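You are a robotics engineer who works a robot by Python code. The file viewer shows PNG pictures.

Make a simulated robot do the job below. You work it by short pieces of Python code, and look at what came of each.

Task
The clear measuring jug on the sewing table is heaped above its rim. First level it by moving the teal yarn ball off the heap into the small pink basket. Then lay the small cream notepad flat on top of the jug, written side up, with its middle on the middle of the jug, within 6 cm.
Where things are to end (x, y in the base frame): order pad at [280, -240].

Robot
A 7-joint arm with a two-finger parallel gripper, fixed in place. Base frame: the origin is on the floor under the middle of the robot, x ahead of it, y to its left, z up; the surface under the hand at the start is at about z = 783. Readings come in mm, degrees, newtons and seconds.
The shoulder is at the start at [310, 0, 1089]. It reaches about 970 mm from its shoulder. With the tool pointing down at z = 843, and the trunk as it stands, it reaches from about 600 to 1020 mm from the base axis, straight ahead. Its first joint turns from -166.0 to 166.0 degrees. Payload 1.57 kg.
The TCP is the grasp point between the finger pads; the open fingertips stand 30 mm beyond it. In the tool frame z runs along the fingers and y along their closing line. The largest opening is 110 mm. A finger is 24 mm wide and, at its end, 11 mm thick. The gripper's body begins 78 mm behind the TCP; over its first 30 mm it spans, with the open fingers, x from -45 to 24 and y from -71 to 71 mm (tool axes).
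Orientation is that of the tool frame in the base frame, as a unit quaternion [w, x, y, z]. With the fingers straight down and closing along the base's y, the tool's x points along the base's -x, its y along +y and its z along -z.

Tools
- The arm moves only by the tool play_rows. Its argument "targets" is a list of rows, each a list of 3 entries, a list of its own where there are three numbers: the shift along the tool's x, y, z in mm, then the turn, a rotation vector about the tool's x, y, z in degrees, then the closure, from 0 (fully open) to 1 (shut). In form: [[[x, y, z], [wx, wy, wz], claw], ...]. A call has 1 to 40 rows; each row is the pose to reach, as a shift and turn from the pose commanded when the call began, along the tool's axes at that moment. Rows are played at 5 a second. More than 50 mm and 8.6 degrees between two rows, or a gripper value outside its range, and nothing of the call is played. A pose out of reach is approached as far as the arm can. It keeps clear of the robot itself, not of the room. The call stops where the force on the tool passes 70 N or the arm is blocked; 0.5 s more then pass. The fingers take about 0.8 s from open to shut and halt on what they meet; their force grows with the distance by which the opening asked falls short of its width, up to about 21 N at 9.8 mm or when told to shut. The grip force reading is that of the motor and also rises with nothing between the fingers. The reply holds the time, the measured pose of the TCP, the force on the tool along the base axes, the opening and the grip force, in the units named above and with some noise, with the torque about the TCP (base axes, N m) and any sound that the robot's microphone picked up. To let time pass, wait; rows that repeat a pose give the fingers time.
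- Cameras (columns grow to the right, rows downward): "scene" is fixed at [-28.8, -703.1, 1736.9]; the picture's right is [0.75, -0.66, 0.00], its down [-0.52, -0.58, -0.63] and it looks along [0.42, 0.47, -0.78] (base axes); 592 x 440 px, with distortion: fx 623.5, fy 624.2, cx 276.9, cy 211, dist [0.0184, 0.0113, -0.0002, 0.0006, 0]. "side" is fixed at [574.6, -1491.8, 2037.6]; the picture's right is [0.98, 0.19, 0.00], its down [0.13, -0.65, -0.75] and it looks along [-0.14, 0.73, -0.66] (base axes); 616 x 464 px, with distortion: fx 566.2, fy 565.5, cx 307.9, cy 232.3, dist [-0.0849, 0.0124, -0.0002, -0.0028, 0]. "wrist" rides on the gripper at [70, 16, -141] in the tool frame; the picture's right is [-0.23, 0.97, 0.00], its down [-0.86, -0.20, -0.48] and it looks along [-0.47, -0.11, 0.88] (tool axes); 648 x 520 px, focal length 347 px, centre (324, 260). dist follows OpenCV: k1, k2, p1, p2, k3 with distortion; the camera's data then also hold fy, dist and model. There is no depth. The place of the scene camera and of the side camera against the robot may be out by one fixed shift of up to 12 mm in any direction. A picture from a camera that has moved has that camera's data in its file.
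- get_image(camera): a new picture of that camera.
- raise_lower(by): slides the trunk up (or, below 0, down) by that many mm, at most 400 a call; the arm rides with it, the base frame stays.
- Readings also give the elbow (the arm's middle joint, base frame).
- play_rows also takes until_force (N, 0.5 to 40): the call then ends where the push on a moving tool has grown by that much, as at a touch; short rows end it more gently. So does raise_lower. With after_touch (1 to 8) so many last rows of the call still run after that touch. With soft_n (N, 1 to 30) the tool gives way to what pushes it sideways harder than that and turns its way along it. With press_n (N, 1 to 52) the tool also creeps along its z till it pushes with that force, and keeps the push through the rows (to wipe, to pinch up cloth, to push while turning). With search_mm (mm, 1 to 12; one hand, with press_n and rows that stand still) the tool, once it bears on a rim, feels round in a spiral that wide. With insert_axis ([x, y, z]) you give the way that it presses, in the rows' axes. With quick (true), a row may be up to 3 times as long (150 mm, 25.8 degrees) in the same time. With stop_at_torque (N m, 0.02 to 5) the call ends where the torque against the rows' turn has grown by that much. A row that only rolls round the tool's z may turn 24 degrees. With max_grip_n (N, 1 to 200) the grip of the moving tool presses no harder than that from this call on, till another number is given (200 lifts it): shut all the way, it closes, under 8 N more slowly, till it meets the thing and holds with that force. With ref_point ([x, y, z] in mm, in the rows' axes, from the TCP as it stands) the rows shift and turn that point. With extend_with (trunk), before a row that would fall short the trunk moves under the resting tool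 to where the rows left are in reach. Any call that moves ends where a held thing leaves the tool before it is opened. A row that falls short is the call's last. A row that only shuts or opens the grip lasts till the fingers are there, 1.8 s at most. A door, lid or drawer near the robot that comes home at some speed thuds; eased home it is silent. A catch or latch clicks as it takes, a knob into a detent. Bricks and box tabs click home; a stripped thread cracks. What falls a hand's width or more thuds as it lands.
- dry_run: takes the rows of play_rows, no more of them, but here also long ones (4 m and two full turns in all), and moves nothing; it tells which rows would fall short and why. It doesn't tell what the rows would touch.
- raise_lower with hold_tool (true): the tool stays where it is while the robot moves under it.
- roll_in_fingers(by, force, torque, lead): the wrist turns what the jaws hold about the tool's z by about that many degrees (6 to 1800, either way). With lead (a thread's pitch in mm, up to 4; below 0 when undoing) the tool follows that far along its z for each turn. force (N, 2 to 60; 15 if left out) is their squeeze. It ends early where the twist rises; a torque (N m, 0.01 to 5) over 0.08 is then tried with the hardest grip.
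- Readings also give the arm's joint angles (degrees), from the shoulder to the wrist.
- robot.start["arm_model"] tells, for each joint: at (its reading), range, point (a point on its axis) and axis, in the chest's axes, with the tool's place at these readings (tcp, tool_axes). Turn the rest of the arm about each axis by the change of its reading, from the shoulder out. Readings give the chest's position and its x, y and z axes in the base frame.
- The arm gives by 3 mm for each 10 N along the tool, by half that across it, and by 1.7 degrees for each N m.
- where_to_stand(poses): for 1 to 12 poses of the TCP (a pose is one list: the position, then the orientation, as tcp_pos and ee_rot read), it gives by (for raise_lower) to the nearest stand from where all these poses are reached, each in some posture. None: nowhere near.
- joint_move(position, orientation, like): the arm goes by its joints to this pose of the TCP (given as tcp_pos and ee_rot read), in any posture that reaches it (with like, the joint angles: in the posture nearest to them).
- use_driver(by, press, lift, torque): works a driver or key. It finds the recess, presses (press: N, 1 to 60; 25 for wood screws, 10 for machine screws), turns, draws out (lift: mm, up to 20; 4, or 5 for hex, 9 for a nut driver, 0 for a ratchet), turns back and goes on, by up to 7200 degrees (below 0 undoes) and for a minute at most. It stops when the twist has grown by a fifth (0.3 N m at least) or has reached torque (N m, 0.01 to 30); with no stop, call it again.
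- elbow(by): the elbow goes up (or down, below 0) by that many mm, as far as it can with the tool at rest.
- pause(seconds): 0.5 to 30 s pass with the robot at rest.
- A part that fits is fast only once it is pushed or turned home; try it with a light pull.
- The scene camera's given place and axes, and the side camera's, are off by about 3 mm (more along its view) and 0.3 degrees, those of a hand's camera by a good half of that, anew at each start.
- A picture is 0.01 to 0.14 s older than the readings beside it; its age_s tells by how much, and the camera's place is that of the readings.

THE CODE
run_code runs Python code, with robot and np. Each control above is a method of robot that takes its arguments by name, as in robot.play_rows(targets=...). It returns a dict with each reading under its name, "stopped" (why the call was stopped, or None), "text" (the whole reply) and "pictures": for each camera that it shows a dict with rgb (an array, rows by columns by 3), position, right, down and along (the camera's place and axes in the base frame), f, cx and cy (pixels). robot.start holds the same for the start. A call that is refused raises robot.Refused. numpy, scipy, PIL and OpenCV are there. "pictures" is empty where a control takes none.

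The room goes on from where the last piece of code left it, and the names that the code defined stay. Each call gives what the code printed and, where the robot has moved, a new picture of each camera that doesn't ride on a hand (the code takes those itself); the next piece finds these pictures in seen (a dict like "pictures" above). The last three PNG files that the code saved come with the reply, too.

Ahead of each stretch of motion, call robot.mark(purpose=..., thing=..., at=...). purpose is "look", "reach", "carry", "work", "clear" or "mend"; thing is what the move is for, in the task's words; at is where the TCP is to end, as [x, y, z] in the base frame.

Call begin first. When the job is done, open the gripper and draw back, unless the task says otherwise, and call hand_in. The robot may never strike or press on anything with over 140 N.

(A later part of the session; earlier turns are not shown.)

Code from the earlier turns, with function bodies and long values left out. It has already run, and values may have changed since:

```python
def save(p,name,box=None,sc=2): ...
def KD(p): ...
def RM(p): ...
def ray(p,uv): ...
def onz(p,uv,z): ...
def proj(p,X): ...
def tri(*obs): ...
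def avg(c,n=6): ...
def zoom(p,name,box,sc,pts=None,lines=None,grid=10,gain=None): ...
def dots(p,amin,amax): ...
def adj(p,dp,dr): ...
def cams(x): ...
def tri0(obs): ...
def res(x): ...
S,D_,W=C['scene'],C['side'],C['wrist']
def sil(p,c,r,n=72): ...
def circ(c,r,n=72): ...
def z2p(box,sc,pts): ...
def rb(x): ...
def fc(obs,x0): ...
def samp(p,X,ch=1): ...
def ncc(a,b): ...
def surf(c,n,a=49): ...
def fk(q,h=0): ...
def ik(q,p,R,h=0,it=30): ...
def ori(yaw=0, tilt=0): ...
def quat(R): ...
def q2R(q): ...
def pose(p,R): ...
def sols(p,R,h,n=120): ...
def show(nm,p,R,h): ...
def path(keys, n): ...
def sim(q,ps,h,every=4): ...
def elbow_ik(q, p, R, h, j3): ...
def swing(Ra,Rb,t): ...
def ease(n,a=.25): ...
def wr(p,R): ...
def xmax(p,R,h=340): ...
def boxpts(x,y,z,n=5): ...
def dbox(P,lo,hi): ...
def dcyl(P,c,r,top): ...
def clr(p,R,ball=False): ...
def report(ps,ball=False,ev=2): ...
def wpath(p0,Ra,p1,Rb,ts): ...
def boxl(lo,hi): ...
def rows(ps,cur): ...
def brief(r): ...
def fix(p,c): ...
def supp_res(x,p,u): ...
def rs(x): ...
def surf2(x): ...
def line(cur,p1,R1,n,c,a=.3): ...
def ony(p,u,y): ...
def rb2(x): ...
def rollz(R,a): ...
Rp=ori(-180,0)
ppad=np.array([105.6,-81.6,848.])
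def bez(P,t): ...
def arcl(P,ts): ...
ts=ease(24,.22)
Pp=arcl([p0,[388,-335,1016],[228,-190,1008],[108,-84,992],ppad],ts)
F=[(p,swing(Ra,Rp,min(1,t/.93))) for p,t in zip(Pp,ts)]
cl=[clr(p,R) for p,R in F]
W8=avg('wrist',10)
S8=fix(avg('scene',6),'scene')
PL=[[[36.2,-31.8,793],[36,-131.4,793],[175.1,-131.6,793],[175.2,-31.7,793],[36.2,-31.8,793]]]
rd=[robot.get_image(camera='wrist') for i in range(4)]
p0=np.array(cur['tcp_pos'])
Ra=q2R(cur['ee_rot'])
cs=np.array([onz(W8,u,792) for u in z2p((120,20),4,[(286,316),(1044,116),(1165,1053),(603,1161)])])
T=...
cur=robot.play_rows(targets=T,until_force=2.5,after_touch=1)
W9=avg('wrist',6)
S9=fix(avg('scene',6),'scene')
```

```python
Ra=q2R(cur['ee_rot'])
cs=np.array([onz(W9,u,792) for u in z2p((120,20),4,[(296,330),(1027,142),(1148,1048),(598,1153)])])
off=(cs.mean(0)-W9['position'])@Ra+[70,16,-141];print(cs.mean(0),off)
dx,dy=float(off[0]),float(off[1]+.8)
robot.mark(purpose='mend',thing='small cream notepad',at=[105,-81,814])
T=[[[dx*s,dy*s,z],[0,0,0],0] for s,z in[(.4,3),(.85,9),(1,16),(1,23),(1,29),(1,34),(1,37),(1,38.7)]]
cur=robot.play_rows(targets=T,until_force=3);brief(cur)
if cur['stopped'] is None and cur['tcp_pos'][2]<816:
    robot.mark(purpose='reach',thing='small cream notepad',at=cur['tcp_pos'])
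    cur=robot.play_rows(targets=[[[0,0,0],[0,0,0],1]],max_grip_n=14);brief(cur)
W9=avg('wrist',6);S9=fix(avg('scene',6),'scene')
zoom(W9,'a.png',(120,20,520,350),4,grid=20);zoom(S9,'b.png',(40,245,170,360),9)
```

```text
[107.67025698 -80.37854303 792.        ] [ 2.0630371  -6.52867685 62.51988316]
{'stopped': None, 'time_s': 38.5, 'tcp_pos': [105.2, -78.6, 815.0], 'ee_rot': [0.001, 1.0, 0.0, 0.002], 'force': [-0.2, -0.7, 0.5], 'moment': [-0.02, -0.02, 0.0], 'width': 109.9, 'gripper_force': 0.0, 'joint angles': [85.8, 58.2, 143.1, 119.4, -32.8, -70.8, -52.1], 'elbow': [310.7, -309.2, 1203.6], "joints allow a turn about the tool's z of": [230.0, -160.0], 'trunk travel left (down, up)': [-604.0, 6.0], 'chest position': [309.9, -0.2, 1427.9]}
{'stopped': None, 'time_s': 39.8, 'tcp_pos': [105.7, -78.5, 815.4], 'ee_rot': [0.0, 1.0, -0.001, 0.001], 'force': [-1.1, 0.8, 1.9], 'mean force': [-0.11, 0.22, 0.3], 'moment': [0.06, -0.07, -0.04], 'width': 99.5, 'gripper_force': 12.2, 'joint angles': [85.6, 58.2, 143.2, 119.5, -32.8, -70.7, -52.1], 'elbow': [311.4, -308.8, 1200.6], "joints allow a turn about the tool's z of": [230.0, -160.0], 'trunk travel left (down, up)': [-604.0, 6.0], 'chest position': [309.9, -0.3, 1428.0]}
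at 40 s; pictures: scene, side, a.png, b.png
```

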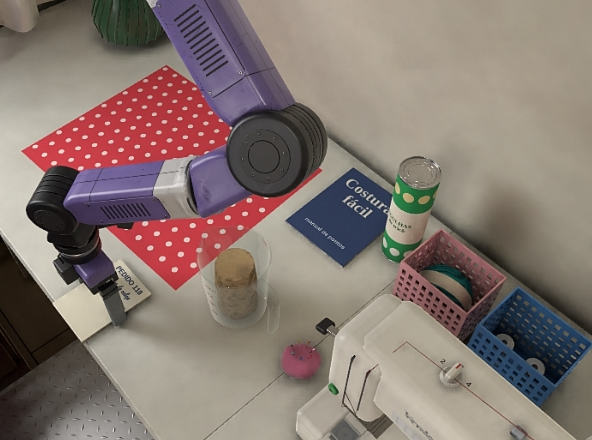

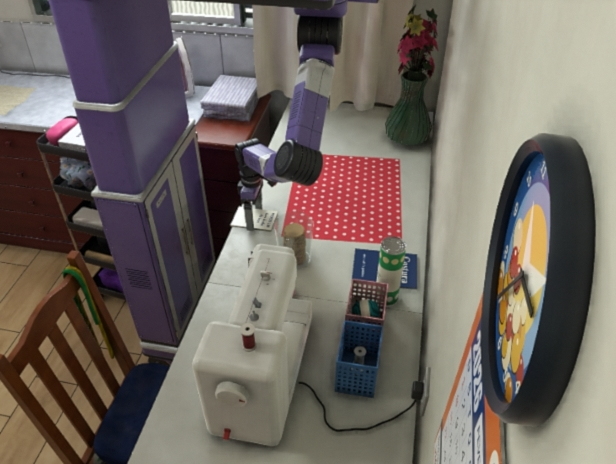

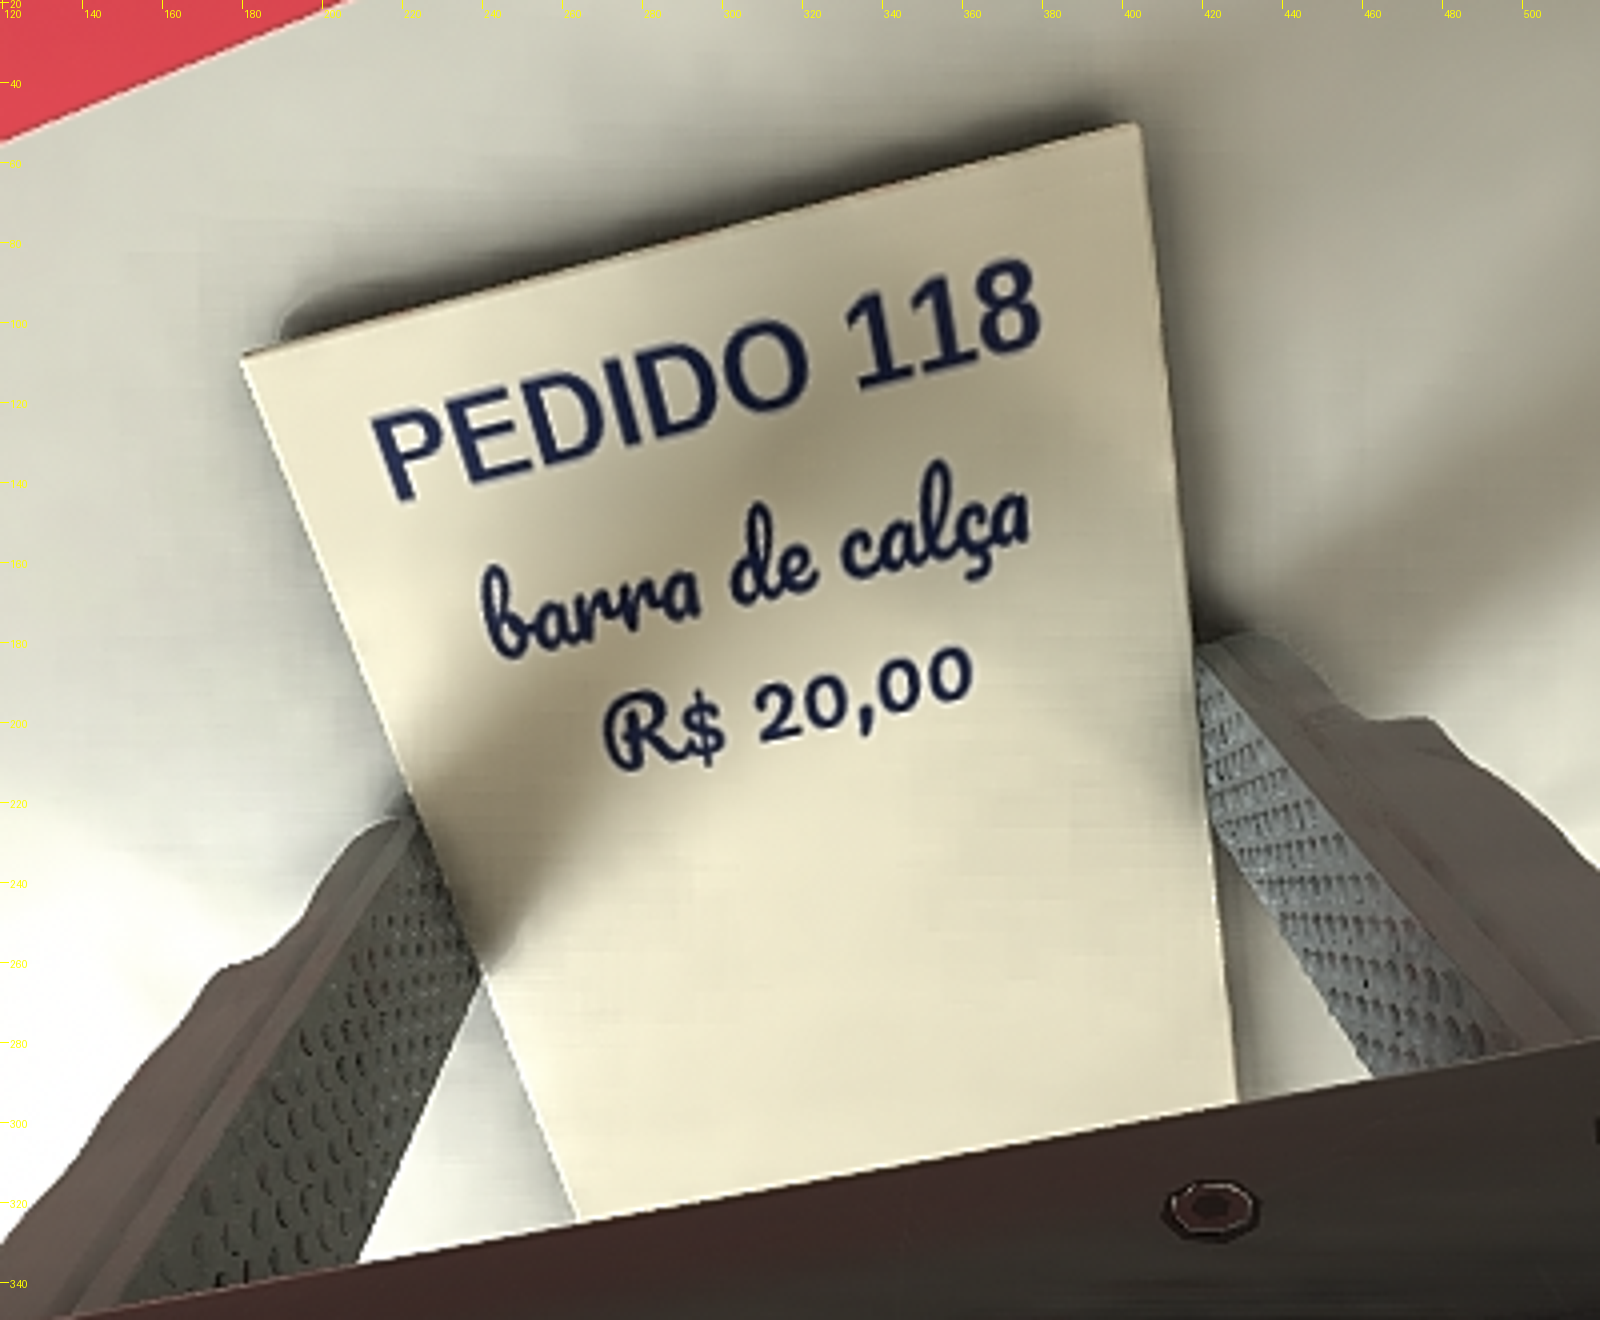

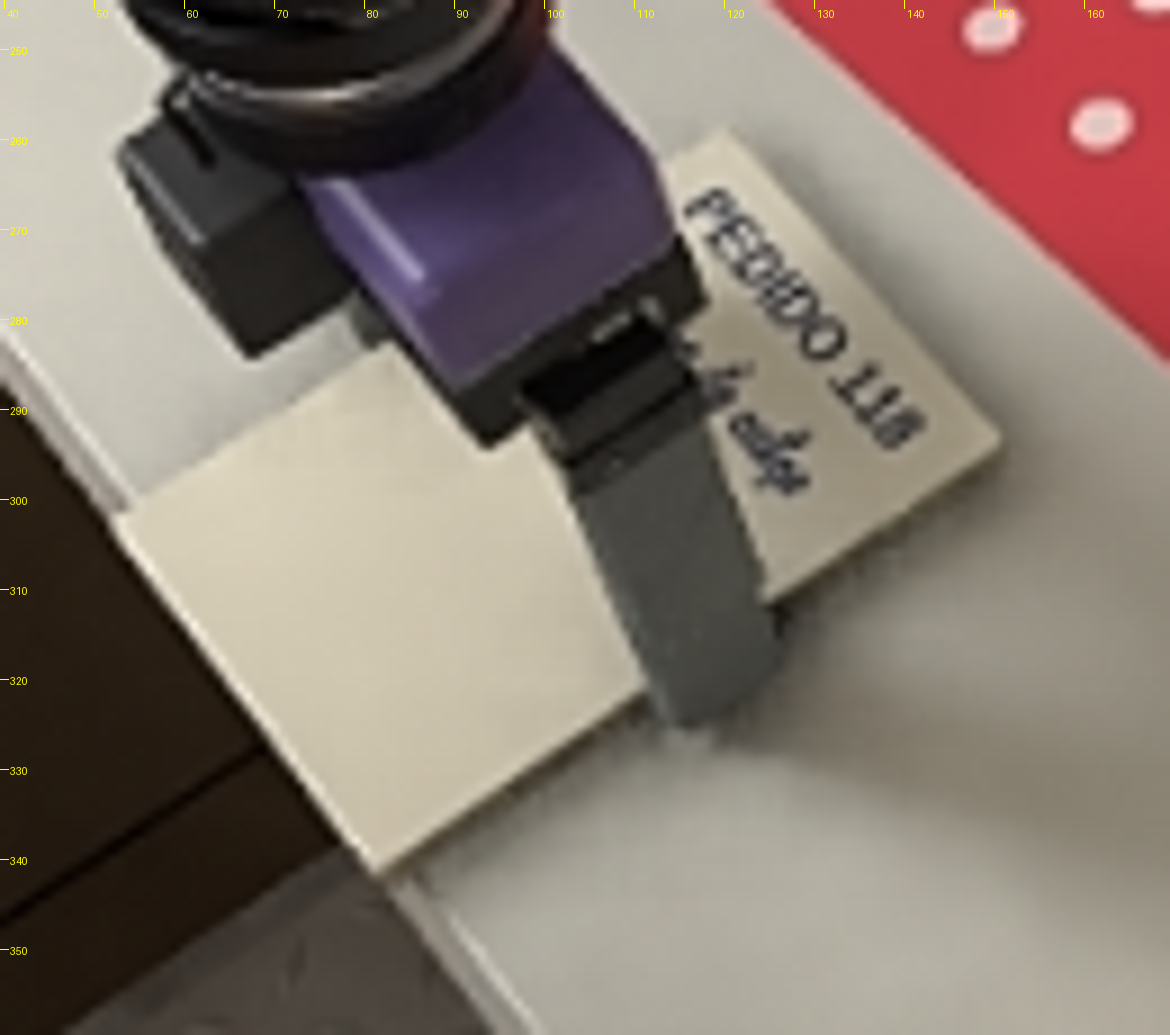

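```python
print('spout',tri((W,z2p((360,0),5,[(978,215)])[0]),(S,z2p((180,205),8,[(215,190)])[0])))
p0=np.array(cur['tcp_pos']);Ra=q2R(cur['ee_rot']);pj=np.array([280.3,-241.3,978.])
ts=ease(18,.25);Pp=arcl([p0,[106,-79,960],[135,-108,1015],[255,-218,1012],pj],ts)
G=[(p,Rp) for p in Pp];PAD=boxpts((-70,70),(-50,50),(24,32),15)
print([(p.round().astype(int).tolist(),int(dcyl(p+PAD@Rp.T,[280,-238],66,930))) for p in Pp])
sim(np.array(cur['joint angles']),G,340,3)
print(robot.dry_run(targets=rows([(p,R,1) for p,R in G],cur))['text'])
Sx=fix(avg('scene',12),'scene');Dx=fix(avg('side',12),'side')
zoom(Sx,'a.png',(185,215,290,340),9,pts=circ([280.2,-242,928],58.7,25),gain=(40,1.6));zoom(Dx,'b.png',(265,200,325,270),16,pts=circ([280.2,-242,928],58.7,25),gain=(40,1.4))
```

```text
spout (array([ 277.6, -176.9,  938.7]), [0.6, 0.6])
[([106, -79, 818], 85), ([106, -79, 827], 85), ([106, -79, 842], 84), ([107, -80, 863], 82), ([110, -83, 890], 78), ([116, -88, 916], 71), ([124, -97, 940], 59), ([137, -108, 961], 42), ([152, -123, 977], 25), ([170, -139, 988], 26), ([189, -157, 995], 33), ([209, -175, 999], 36), ([228, -194, 999], 36), ([248, -212, 996], 33), ([263, -225, 991], 28), ([273, -235, 985], 22), ([279, -240, 980], 17), ([280, -241, 978], 16)]
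2 [106 -79 842] [ 85  60 142 124 -34 -73 -53] el [ 313 -318 1213] wr [ 106  -79 1085] 0.0
5 [116 -88 916] [ 83  67 138 136 -39 -79 -55] el [ 325 -341 1251] wr [ 116  -88 1159] 0.0
8 [ 152 -123  977] [ 76  77 135 146 -44 -78 -52] el [ 375 -362 1317] wr [ 152 -123 1220] 0.0
11 [ 209 -175  999] [ 69  93 141 147 -46 -62 -46] el [ 424 -367 1422] wr [ 206 -180 1239] 5.1
14 [ 263 -225  991] [ 61 101 146 143 -45 -50 -35] el [ 477 -343 1471] wr [ 263 -225 1234] 0.0
17 [ 280 -241  978] [ 57 100 147 140 -46 -48 -29] el [ 498 -332 1466] wr [ 280 -241 1221] 0.0
would fall short: row 10, 11, 12, 13 (row 10: joint 4 at its end (1 is at the shoulder); short by 8.0 mm and 0.0 degrees; another posture of the arm reaches the last pose; with extend_with the robot looks for a place from which the rows are in reach)
at 40 s; pictures: scene, side, a.png, b.png
```

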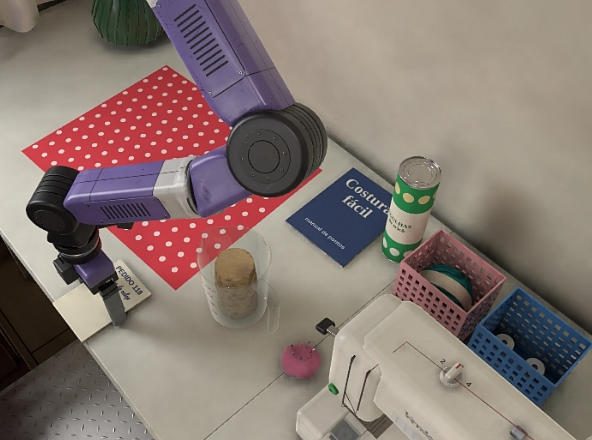

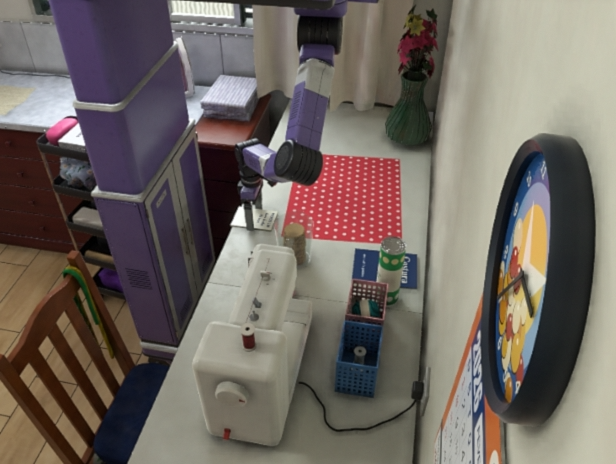

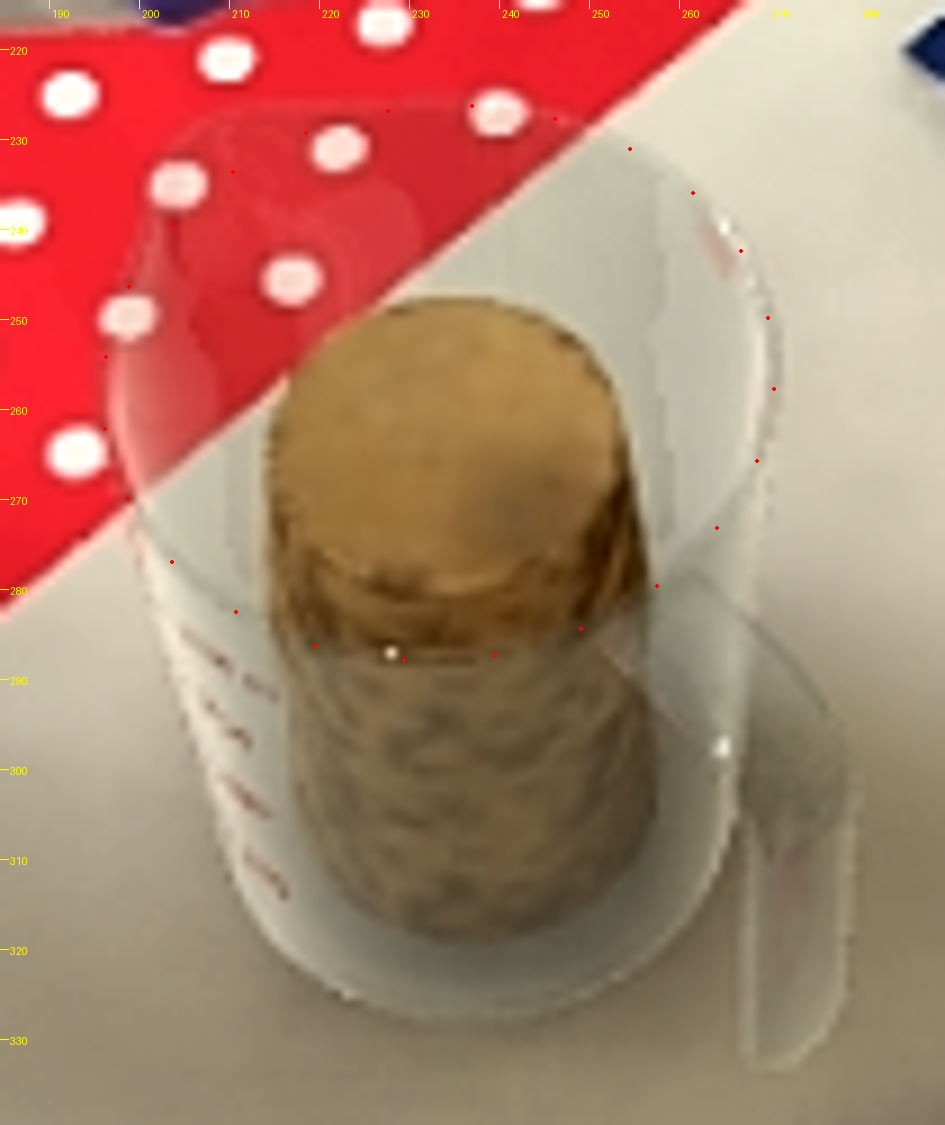

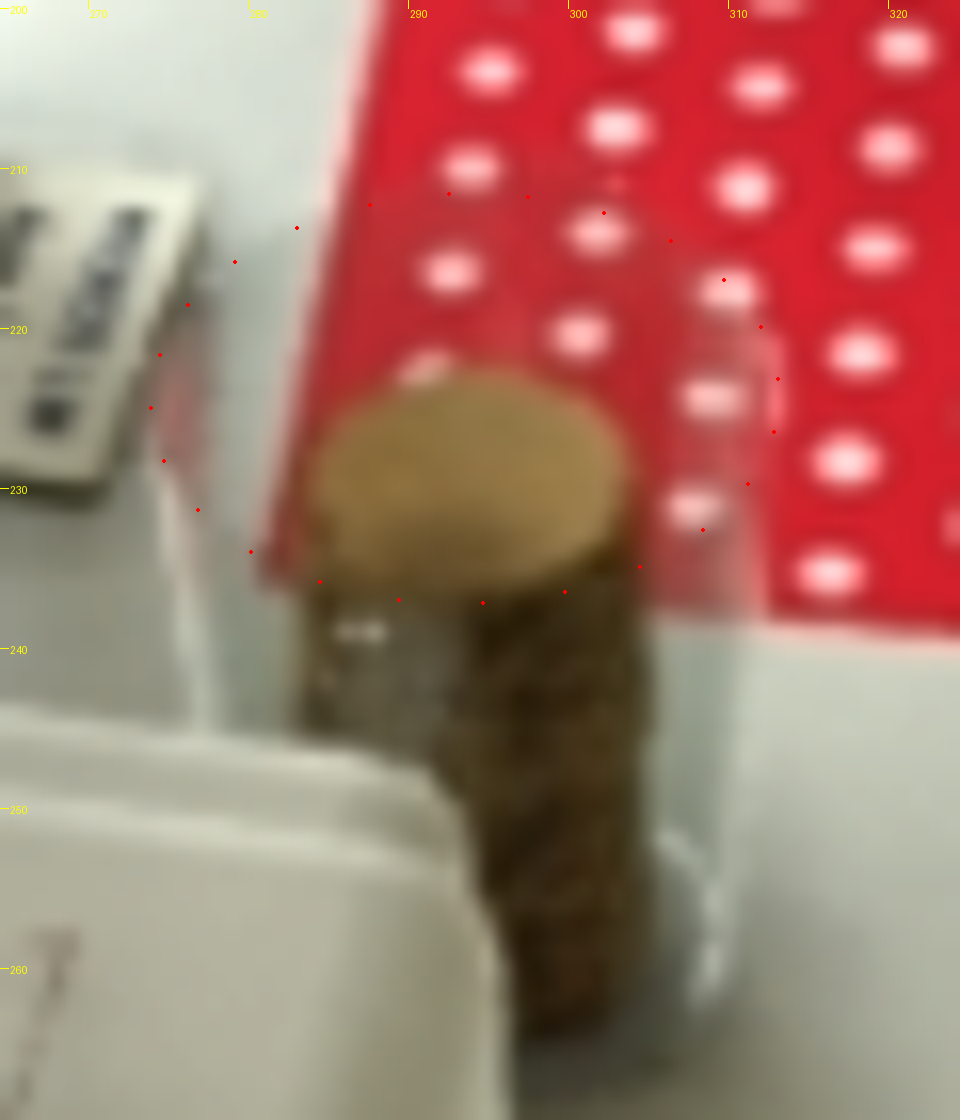

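```python
ts=ease(19,.25);Pp=arcl([p0,[104,-82,950],[100,-170,1012],[235,-241,1005],pj],ts)
G=[(p,Rp) for p in Pp]
dd=[int(dcyl(p+PAD@Rp.T,[280,-238],66,934)) for p in Pp];print([(p.round().astype(int).tolist(),d) for p,d in zip(Pp,dd)])
sim(np.array(cur['joint angles']),G,340,2)
dr=robot.dry_run(targets=rows([(p,R,1) for p,R in G],cur))['text'];print(dr)
if dr.startswith('every') and min(dd)>=11:
    robot.mark(purpose='carry',thing='small cream notepad',at=[280,-241,960])
    cur=robot.play_rows(targets=rows([(p,R,1) for p,R in G],cur));brief(cur)
    W10=avg('wrist',8);S10=fix(avg('scene',8),'scene');D10=fix(avg('side',8),'side')
    zoom(W10,'a.png',(120,20,520,350),4,grid=20,pts=circ([280.2,-242,928],58.7,49));zoom(S10,'b.png',(160,185,310,345),7,pts=circ([280.2,-242,928],58.7,25));zoom(D10,'c.png',(255,185,335,275),12)
```

```text
[([106, -79, 818], 85), ([106, -79, 826], 84), ([105, -80, 840], 84), ([105, -83, 858], 82), ([106, -89, 882], 77), ([108, -98, 905], 70), ([112, -110, 928], 59), ([118, -125, 948], 45), ([128, -142, 964], 27), ([142, -159, 977], 13), ([158, -176, 986], 20), ([177, -193, 992], 26), ([197, -208, 995], 28), ([219, -221, 994], 28), ([241, -231, 991], 25), ([258, -237, 987], 21), ([271, -240, 983], 16), ([278, -241, 979], 13), ([280, -241, 978], 12)]
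1 [106 -79 826] [ 85  59 143 121 -33 -72 -52] el [ 312 -313 1206] wr [ 106  -79 1069] 0.0
3 [105 -83 858] [ 85  62 141 126 -35 -74 -53] el [ 314 -324 1222] wr [ 105  -83 1101] 0.0
5 [108 -98 905] [ 83  67 137 133 -40 -77 -53] el [ 323 -341 1252] wr [ 108  -98 1148] 0.0
7 [ 118 -125  948] [ 80  73 134 138 -45 -77 -51] el [ 344 -358 1293] wr [ 118 -125 1191] 0.0
9 [ 142 -159  977] [ 74  80 133 142 -49 -73 -46] el [ 384 -367 1340] wr [ 142 -159 1220] 0.0
11 [ 177 -193  992] [ 67  87 134 143 -51 -68 -39] el [ 432 -361 1384] wr [ 177 -193 1235] 0.0
13 [ 219 -221  994] [ 60  93 136 143 -52 -62 -31] el [ 479 -344 1419] wr [ 219 -221 1237] 0.0
15 [ 258 -237  987] [ 54  96 140 141 -50 -56 -25] el [ 513 -325 1438] wr [ 258 -237 1230] 0.0
17 [ 278 -241  979] [ 52  96 142 140 -49 -54 -23] el [ 528 -316 1441] wr [ 278 -241 1222] 0.0
18 [ 280 -241  978] [ 51  96 143 140 -48 -54 -23] el [ 530 -314 1441] wr [ 280 -241 1221] 0.0
every row is in reach
{'stopped': None, 'time_s': 44.1, 'tcp_pos': [282.1, -240.0, 978.3], 'ee_rot': [0.001, 1.0, 0.005, -0.001], 'force': [0.5, 0.6, -1.0], 'moment': [0.03, 0.0, 0.0], 'width': 99.5, 'gripper_force': 12.2, 'joint angles': [43.6, 89.7, 137.1, 140.2, -50.1, -62.3, -14.7], 'elbow': [571.1, -280.5, 1398.9], "joints allow a turn about the tool's z of": [200.0, -210.0], 'trunk travel left (down, up)': [-604.0, 6.0], 'chest position': [310.0, -1.0, 1430.0]}
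at 44 s; pictures: scene, side, a.png, b.png, c.png
```

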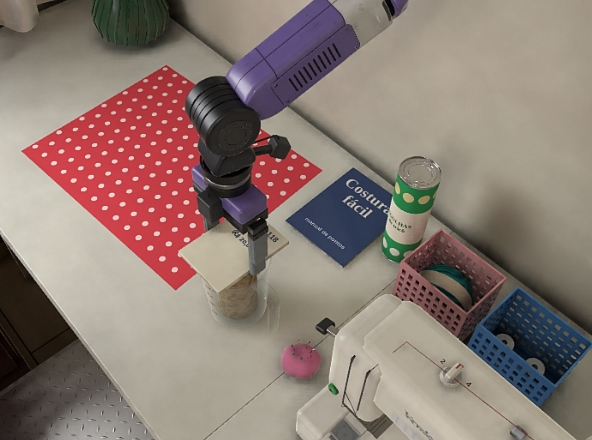

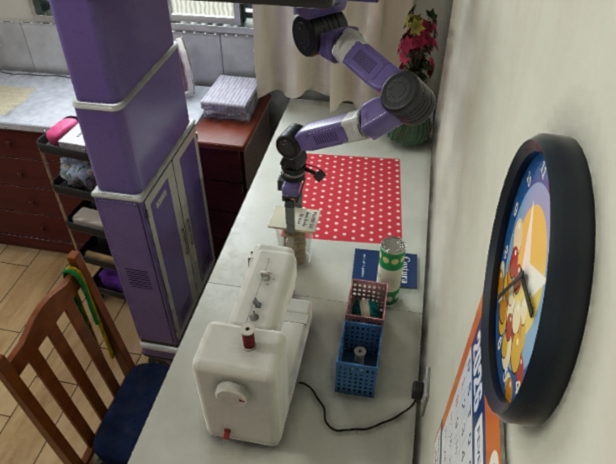

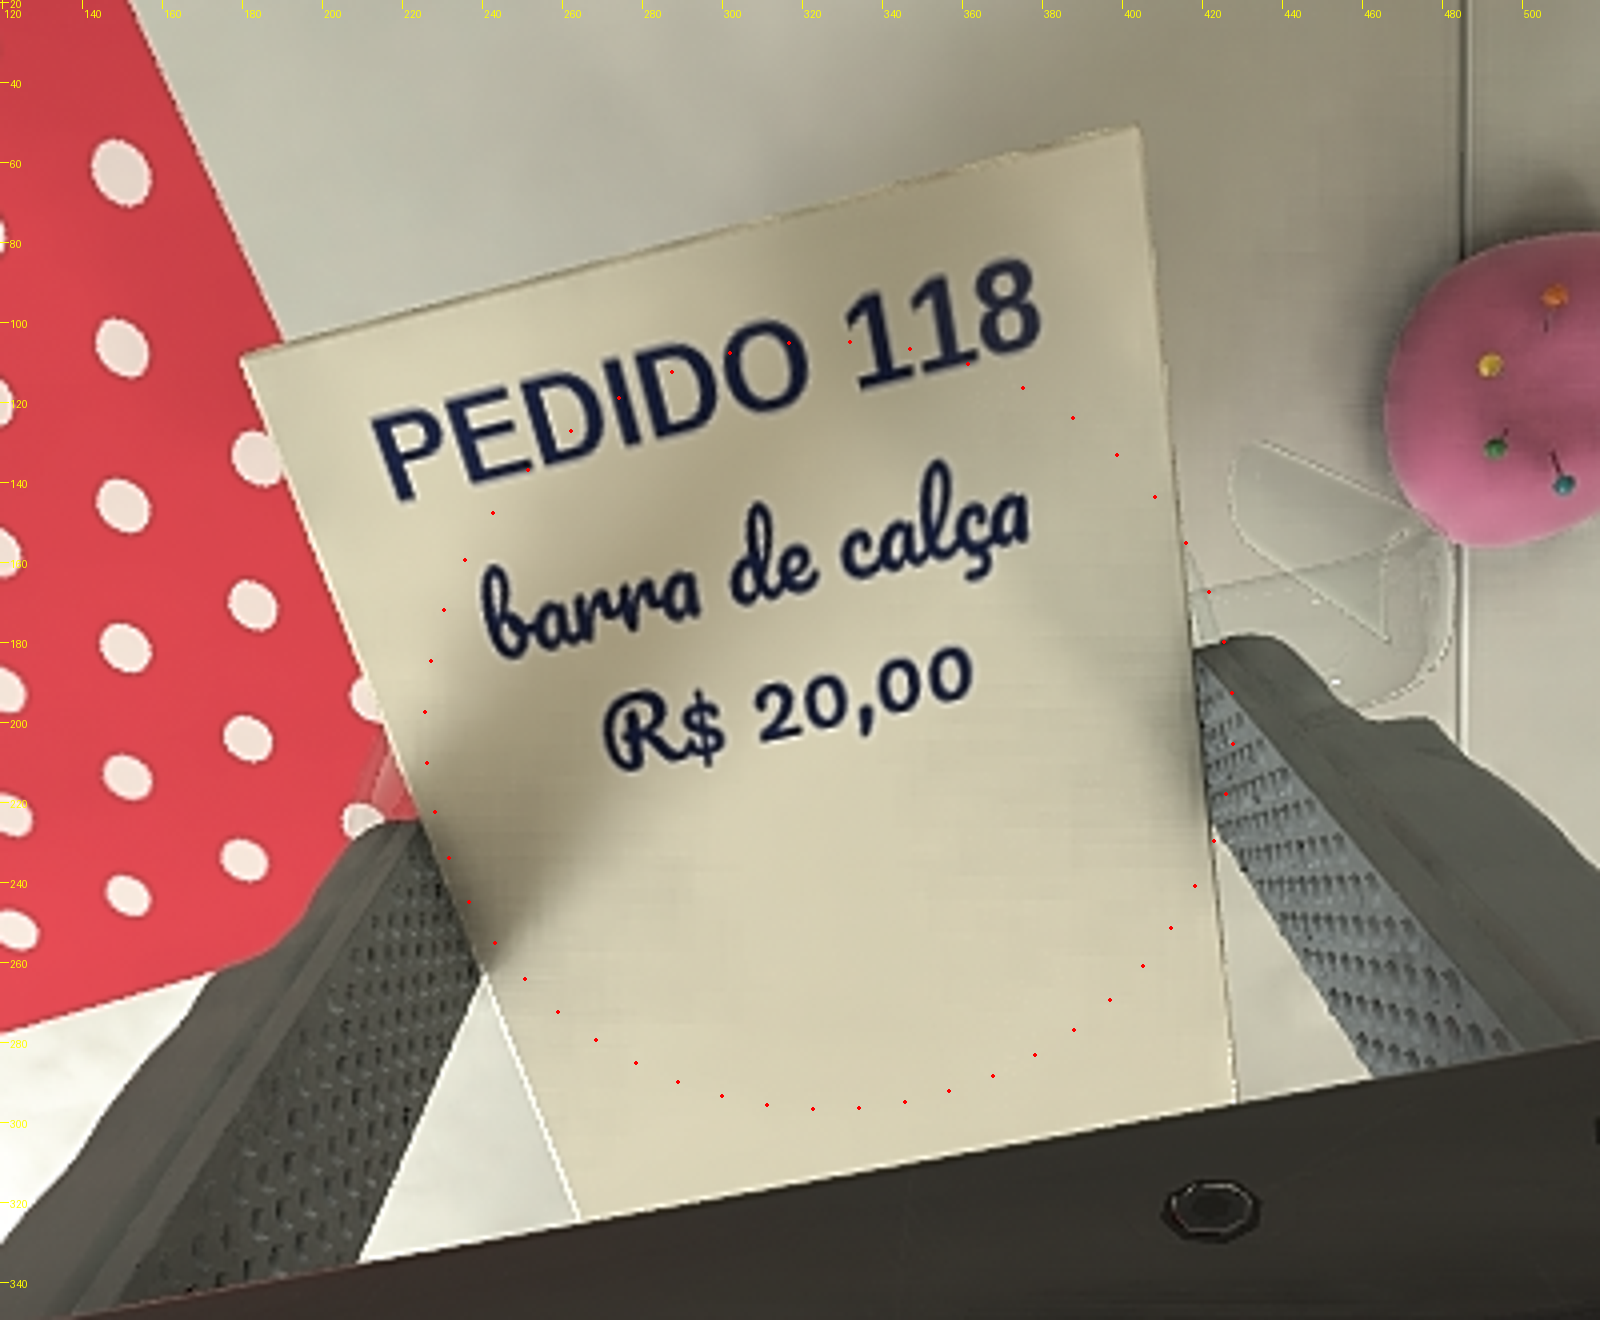

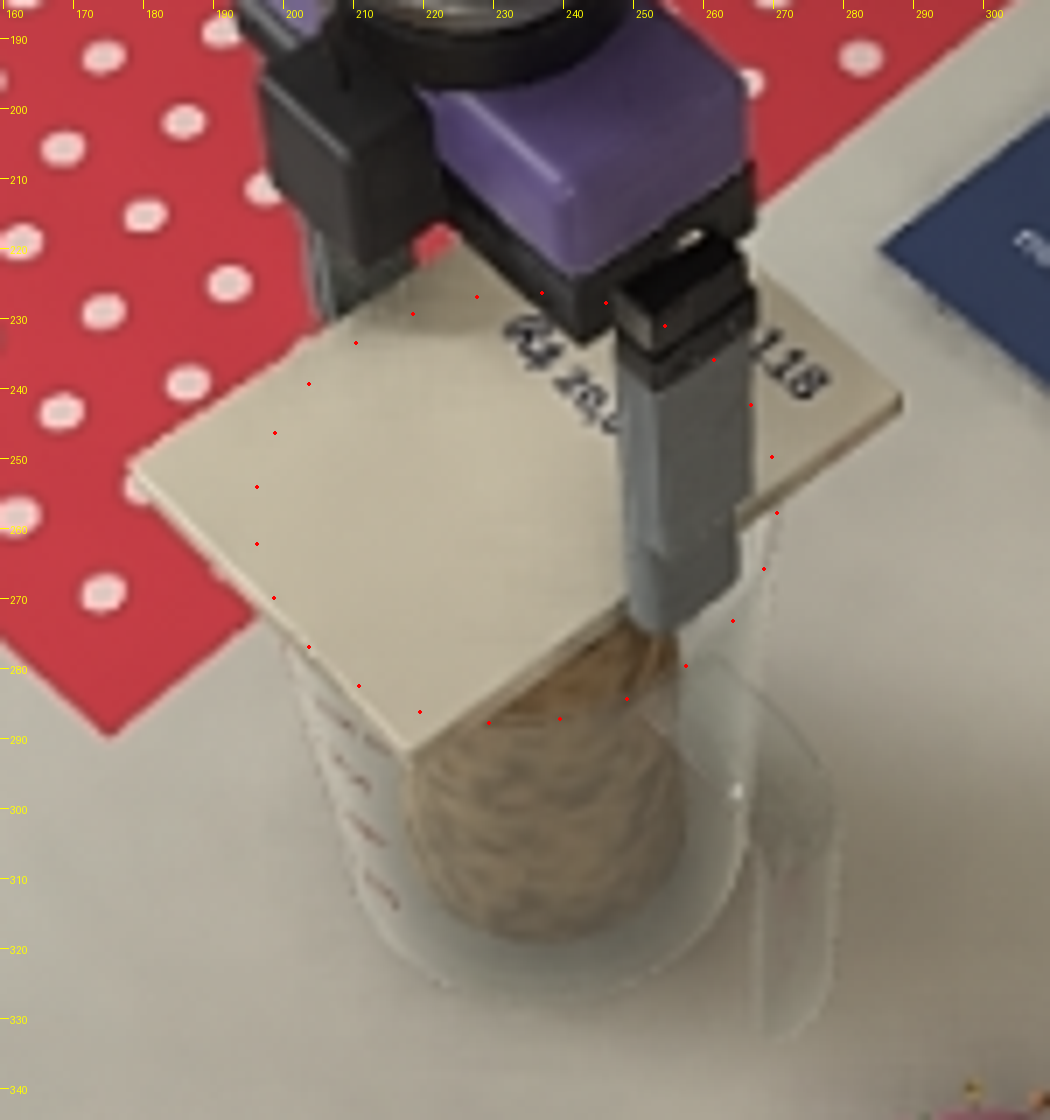

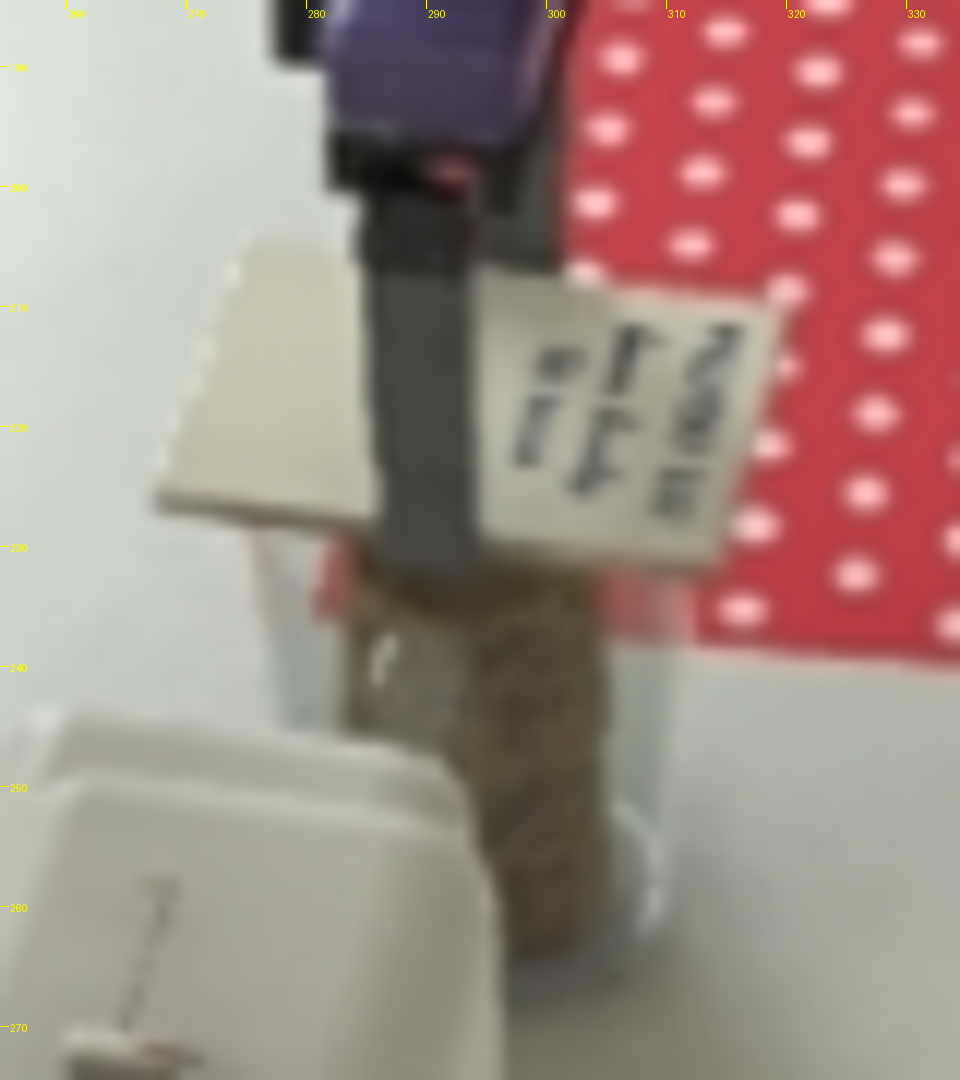

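```python
robot.mark(purpose='carry',thing='small cream notepad',at=[280,-241,960])
T=[[[-1.3*s,.8*s,z],[0,0,0],1] for s,z in[(.5,2.5),(1,6),(1,9),(1,11.5),(1,13.5)]+[(1,z) for z in np.arange(14.5,27,.9)]]
cur=robot.play_rows(targets=T,until_force=2);print(cur['text'])
W11=avg('wrist',8);S11=fix(avg('scene',8),'scene')
zoom(W11,'a.png',(120,20,520,350),4,grid=20);zoom(S11,'b.png',(160,185,310,345),7)
```

```text
time_s: 46.9
tcp_pos: [279.6, -240.7, 960.3]
ee_rot: [0.001, 1.0, 0.005, 0.0]
force: [-0.4, -1.7, 0.0]
moment: [0.02, -0.03, 0.01]
width: 99.5
gripper_force: 12.1
joint angles: [44.0, 87.3, 138.5, 138.0, -48.4, -62.3, -14.6]
elbow: [566.6, -280.4, 1384.6]
joints allow a turn about the tool's z of: [200.0, -220.0]
trunk travel left (down, up): [-605.0, 5.0]
chest position: [310.1, -1.0, 1429.7]
chest axes: [[1.0, 0.0, -0.0004], [0.0, 1.0, 0.0005], [0.0004, -0.0005, 1.0]]
stopped in row 12: the force on the tool changed by as much as was asked; the commanded pose now lies on the row's line, as far along as the tool got
at 47 s; pictures: scene, side, a.png, b.png
```

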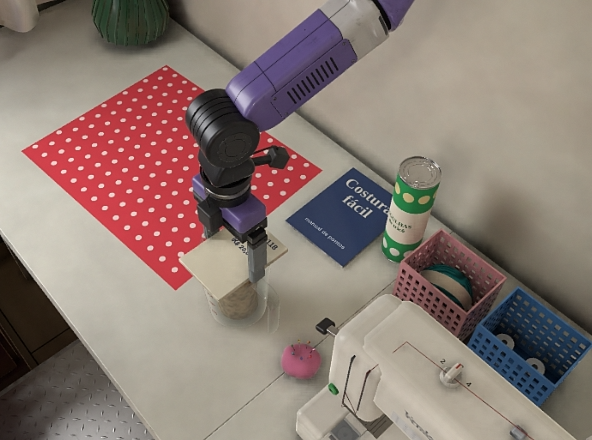

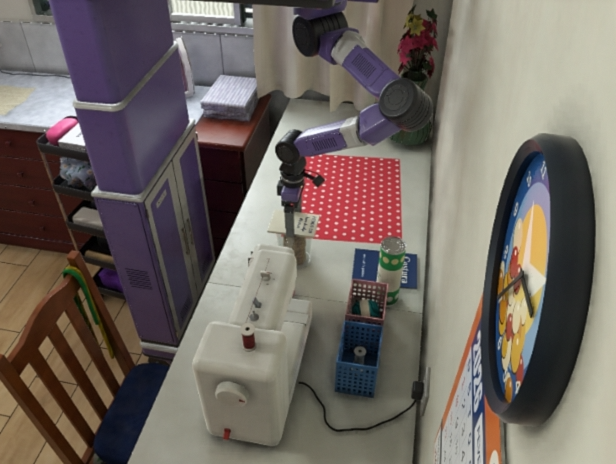

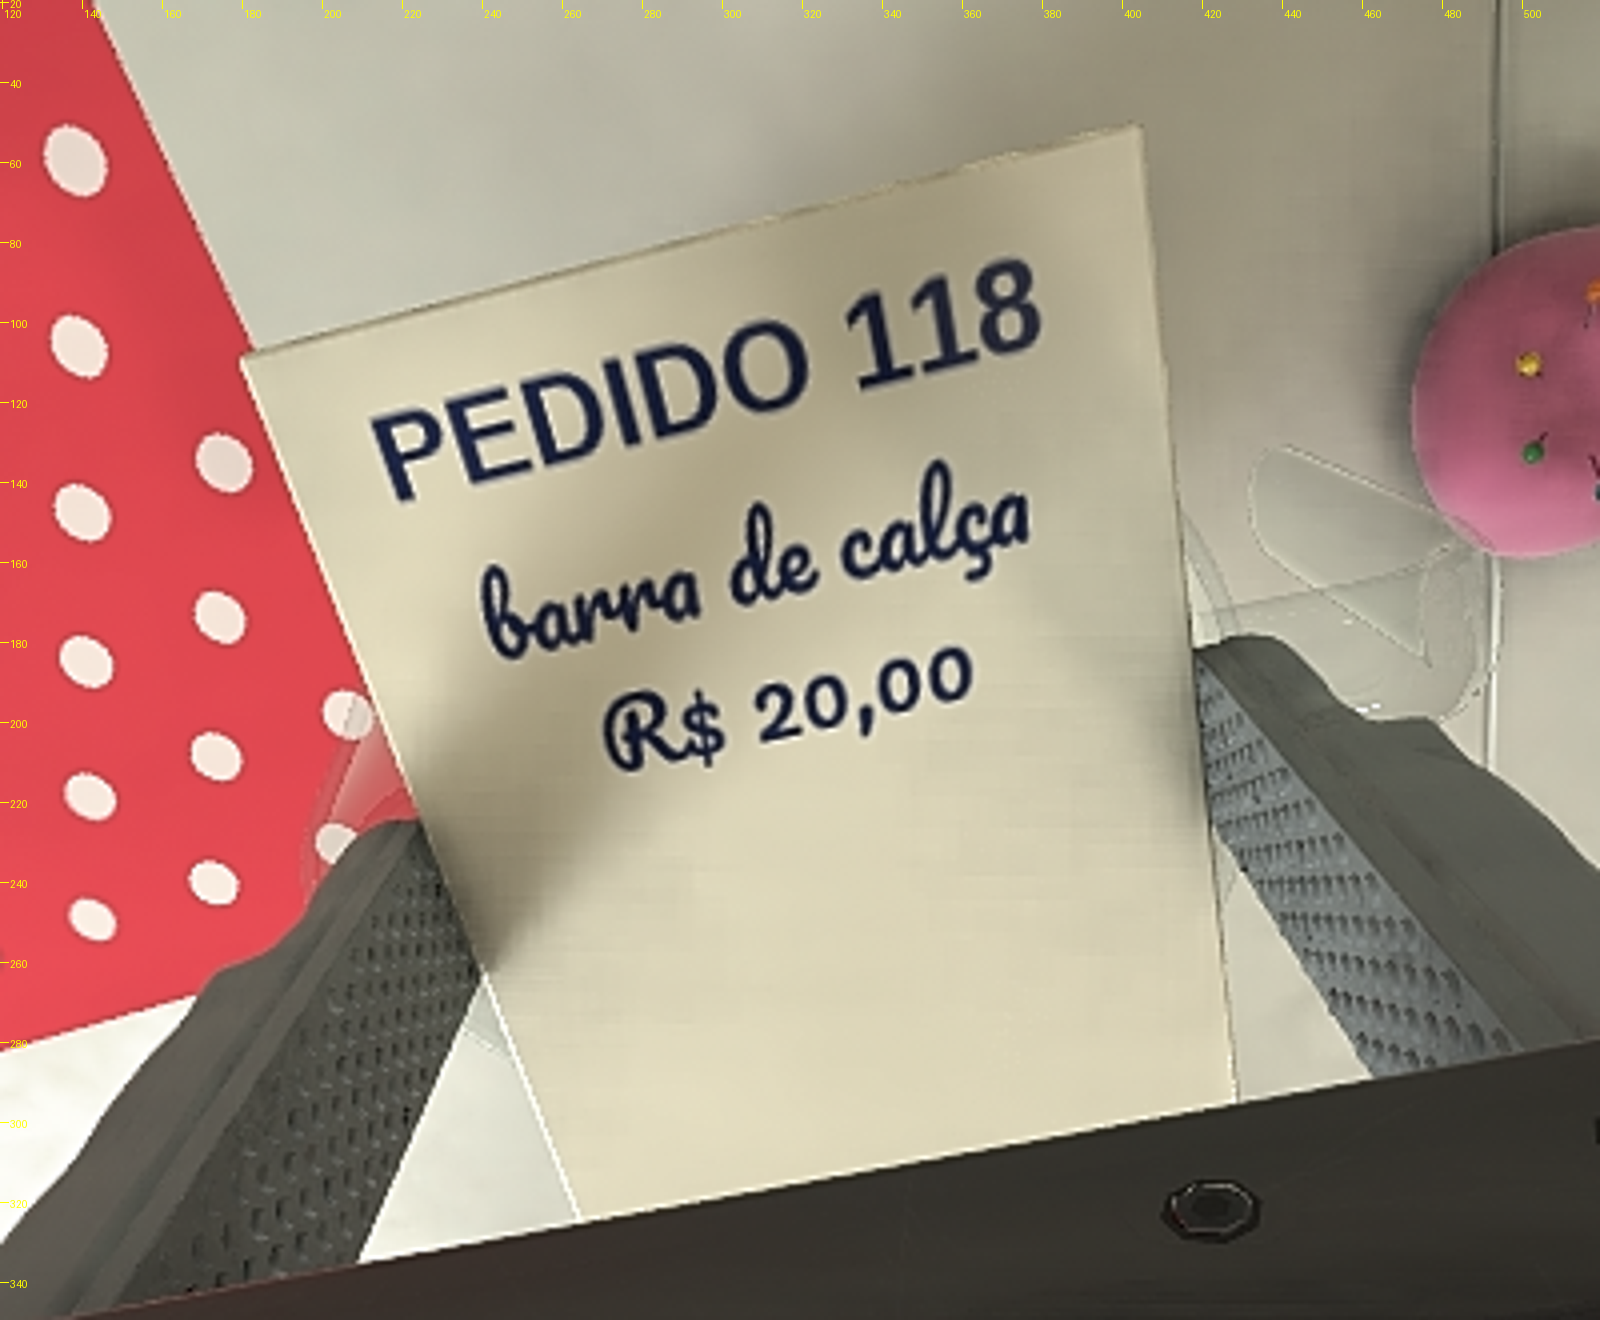

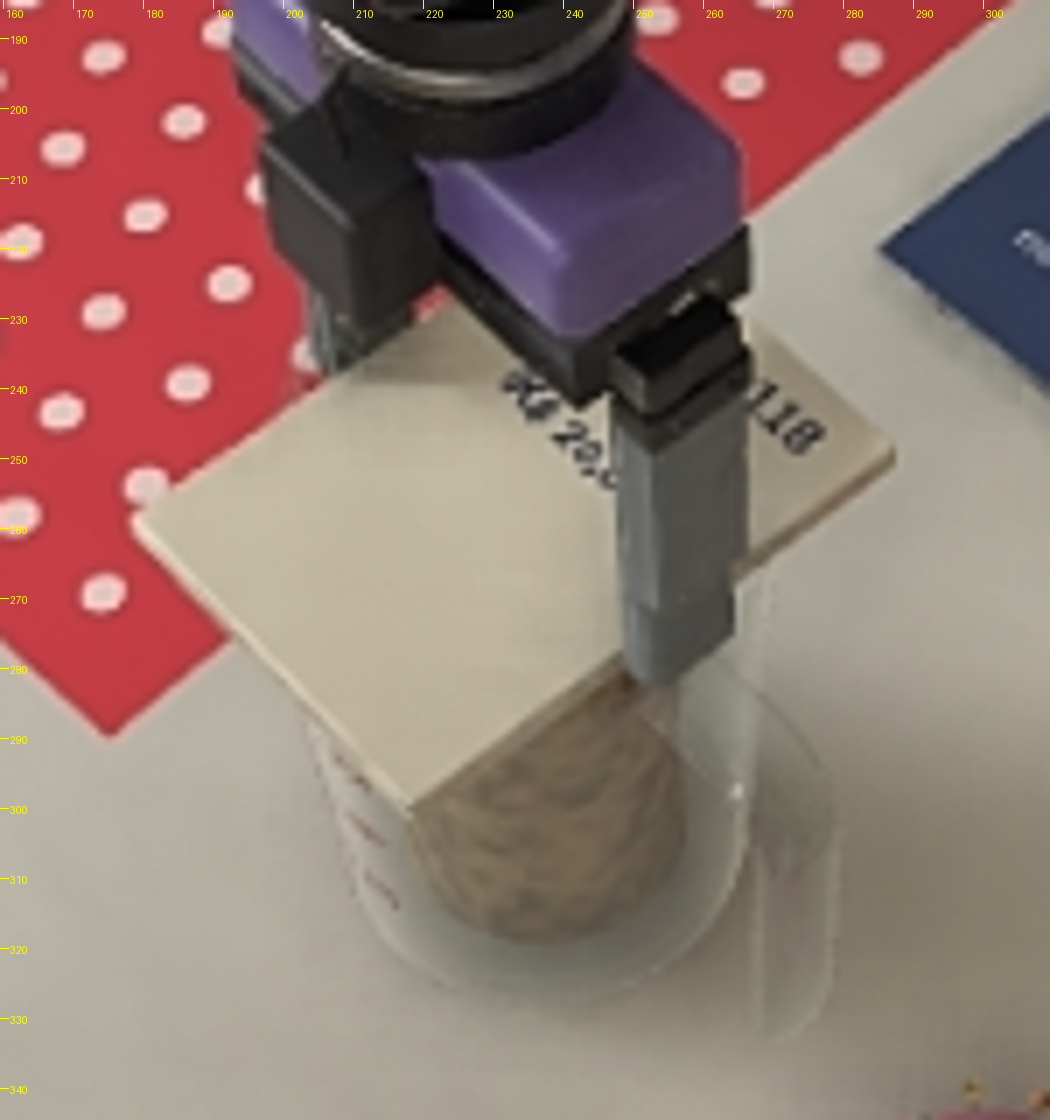

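```python
p0=np.array(cur['tcp_pos']);Ra=q2R(cur['ee_rot']);pe=np.array([280,-305,1080.])
H=[(p,Ra,0) for p in arcl([p0,p0+[0,0,50],p0+[0,-15,70],pe],ease(9,.3))]
report(H,False,2)
dr=robot.dry_run(targets=rows(H,cur))['text'];print(dr)
if dr.startswith('every'):
    robot.mark(purpose='clear',thing='small cream notepad',at=pe.tolist())
    cur=robot.play_rows(targets=[[[0,0,0],[0,0,0],0]]);brief(cur)
    if cur['width']>107:
        cur=robot.play_rows(targets=rows(H,{'tcp_pos':p0,'ee_rot':quat(Ra)}));brief(cur)
    W12=avg('wrist',8);S12=fix(avg('scene',8),'scene');D12=fix(avg('side',8),'side')
    zoom(W12,'a.png',(100,20,500,350),4,grid=20);save(S12,'b.png',sc=2.4);zoom(D12,'c.png',(245,175,420,345),7)
```

```text
0 [ 280 -241  964] {'mach': 153, 'lever': 110, 'can': 199, 'jug': 8, 'bask': 215, 'wall': 310, 'elbow': 609}
2 [ 280 -245  997] {'mach': 149, 'lever': 106, 'can': 215, 'jug': 40, 'bask': 218, 'wall': 310, 'elbow': 612}
4 [ 280 -265 1036] {'mach': 131, 'lever': 95, 'can': 236, 'jug': 80, 'bask': 223, 'wall': 309, 'elbow': 613}
6 [ 280 -293 1068] {'mach': 105, 'lever': 93, 'can': 250, 'jug': 112, 'bask': 230, 'wall': 309, 'elbow': 611}
8 [ 280 -305 1080] {'mach': 93, 'lever': 96, 'can': 252, 'jug': 123, 'bask': 234, 'wall': 309, 'elbow': 610}
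every row is in reach
{'stopped': None, 'time_s': 47.6, 'tcp_pos': [280.0, -241.2, 960.3], 'ee_rot': [0.0, 1.0, 0.005, 0.0], 'force': [-0.1, 0.1, -0.5], 'mean force': [-0.18, 0.05, 0.35], 'moment': [0.01, 0.03, 0.04], 'width': 109.9, 'gripper_force': 0.1, 'joint angles': [44.0, 87.4, 138.4, 138.0, -48.4, -62.2, -14.4], 'elbow': [564.7, -281.8, 1384.1], "joints allow a turn about the tool's z of": [200.0, -220.0], 'trunk travel left (down, up)': [-605.0, 5.0], 'chest position': [310.1, -0.9, 1429.7]}
{'stopped': None, 'time_s': 49.9, 'tcp_pos': [281.1, -304.1, 1080.6], 'ee_rot': [0.0, 1.0, 0.005, 0.0], 'force': [-0.5, -0.6, -0.4], 'moment': [0.0, -0.03, 0.0], 'width': 109.9, 'gripper_force': 0.1, 'joint angles': [42.7, 105.7, 121.9, 139.5, -75.5, -57.6, -2.4], 'elbow': [563.0, -274.9, 1513.4], "joints allow a turn about the tool's z of": [130.0, -180.0], 'trunk travel left (down, up)': [-605.0, 5.0], 'chest position': [311.3, -1.6, 1428.6]}
at 50 s; pictures: scene, side, a.png, b.png, c.png
```

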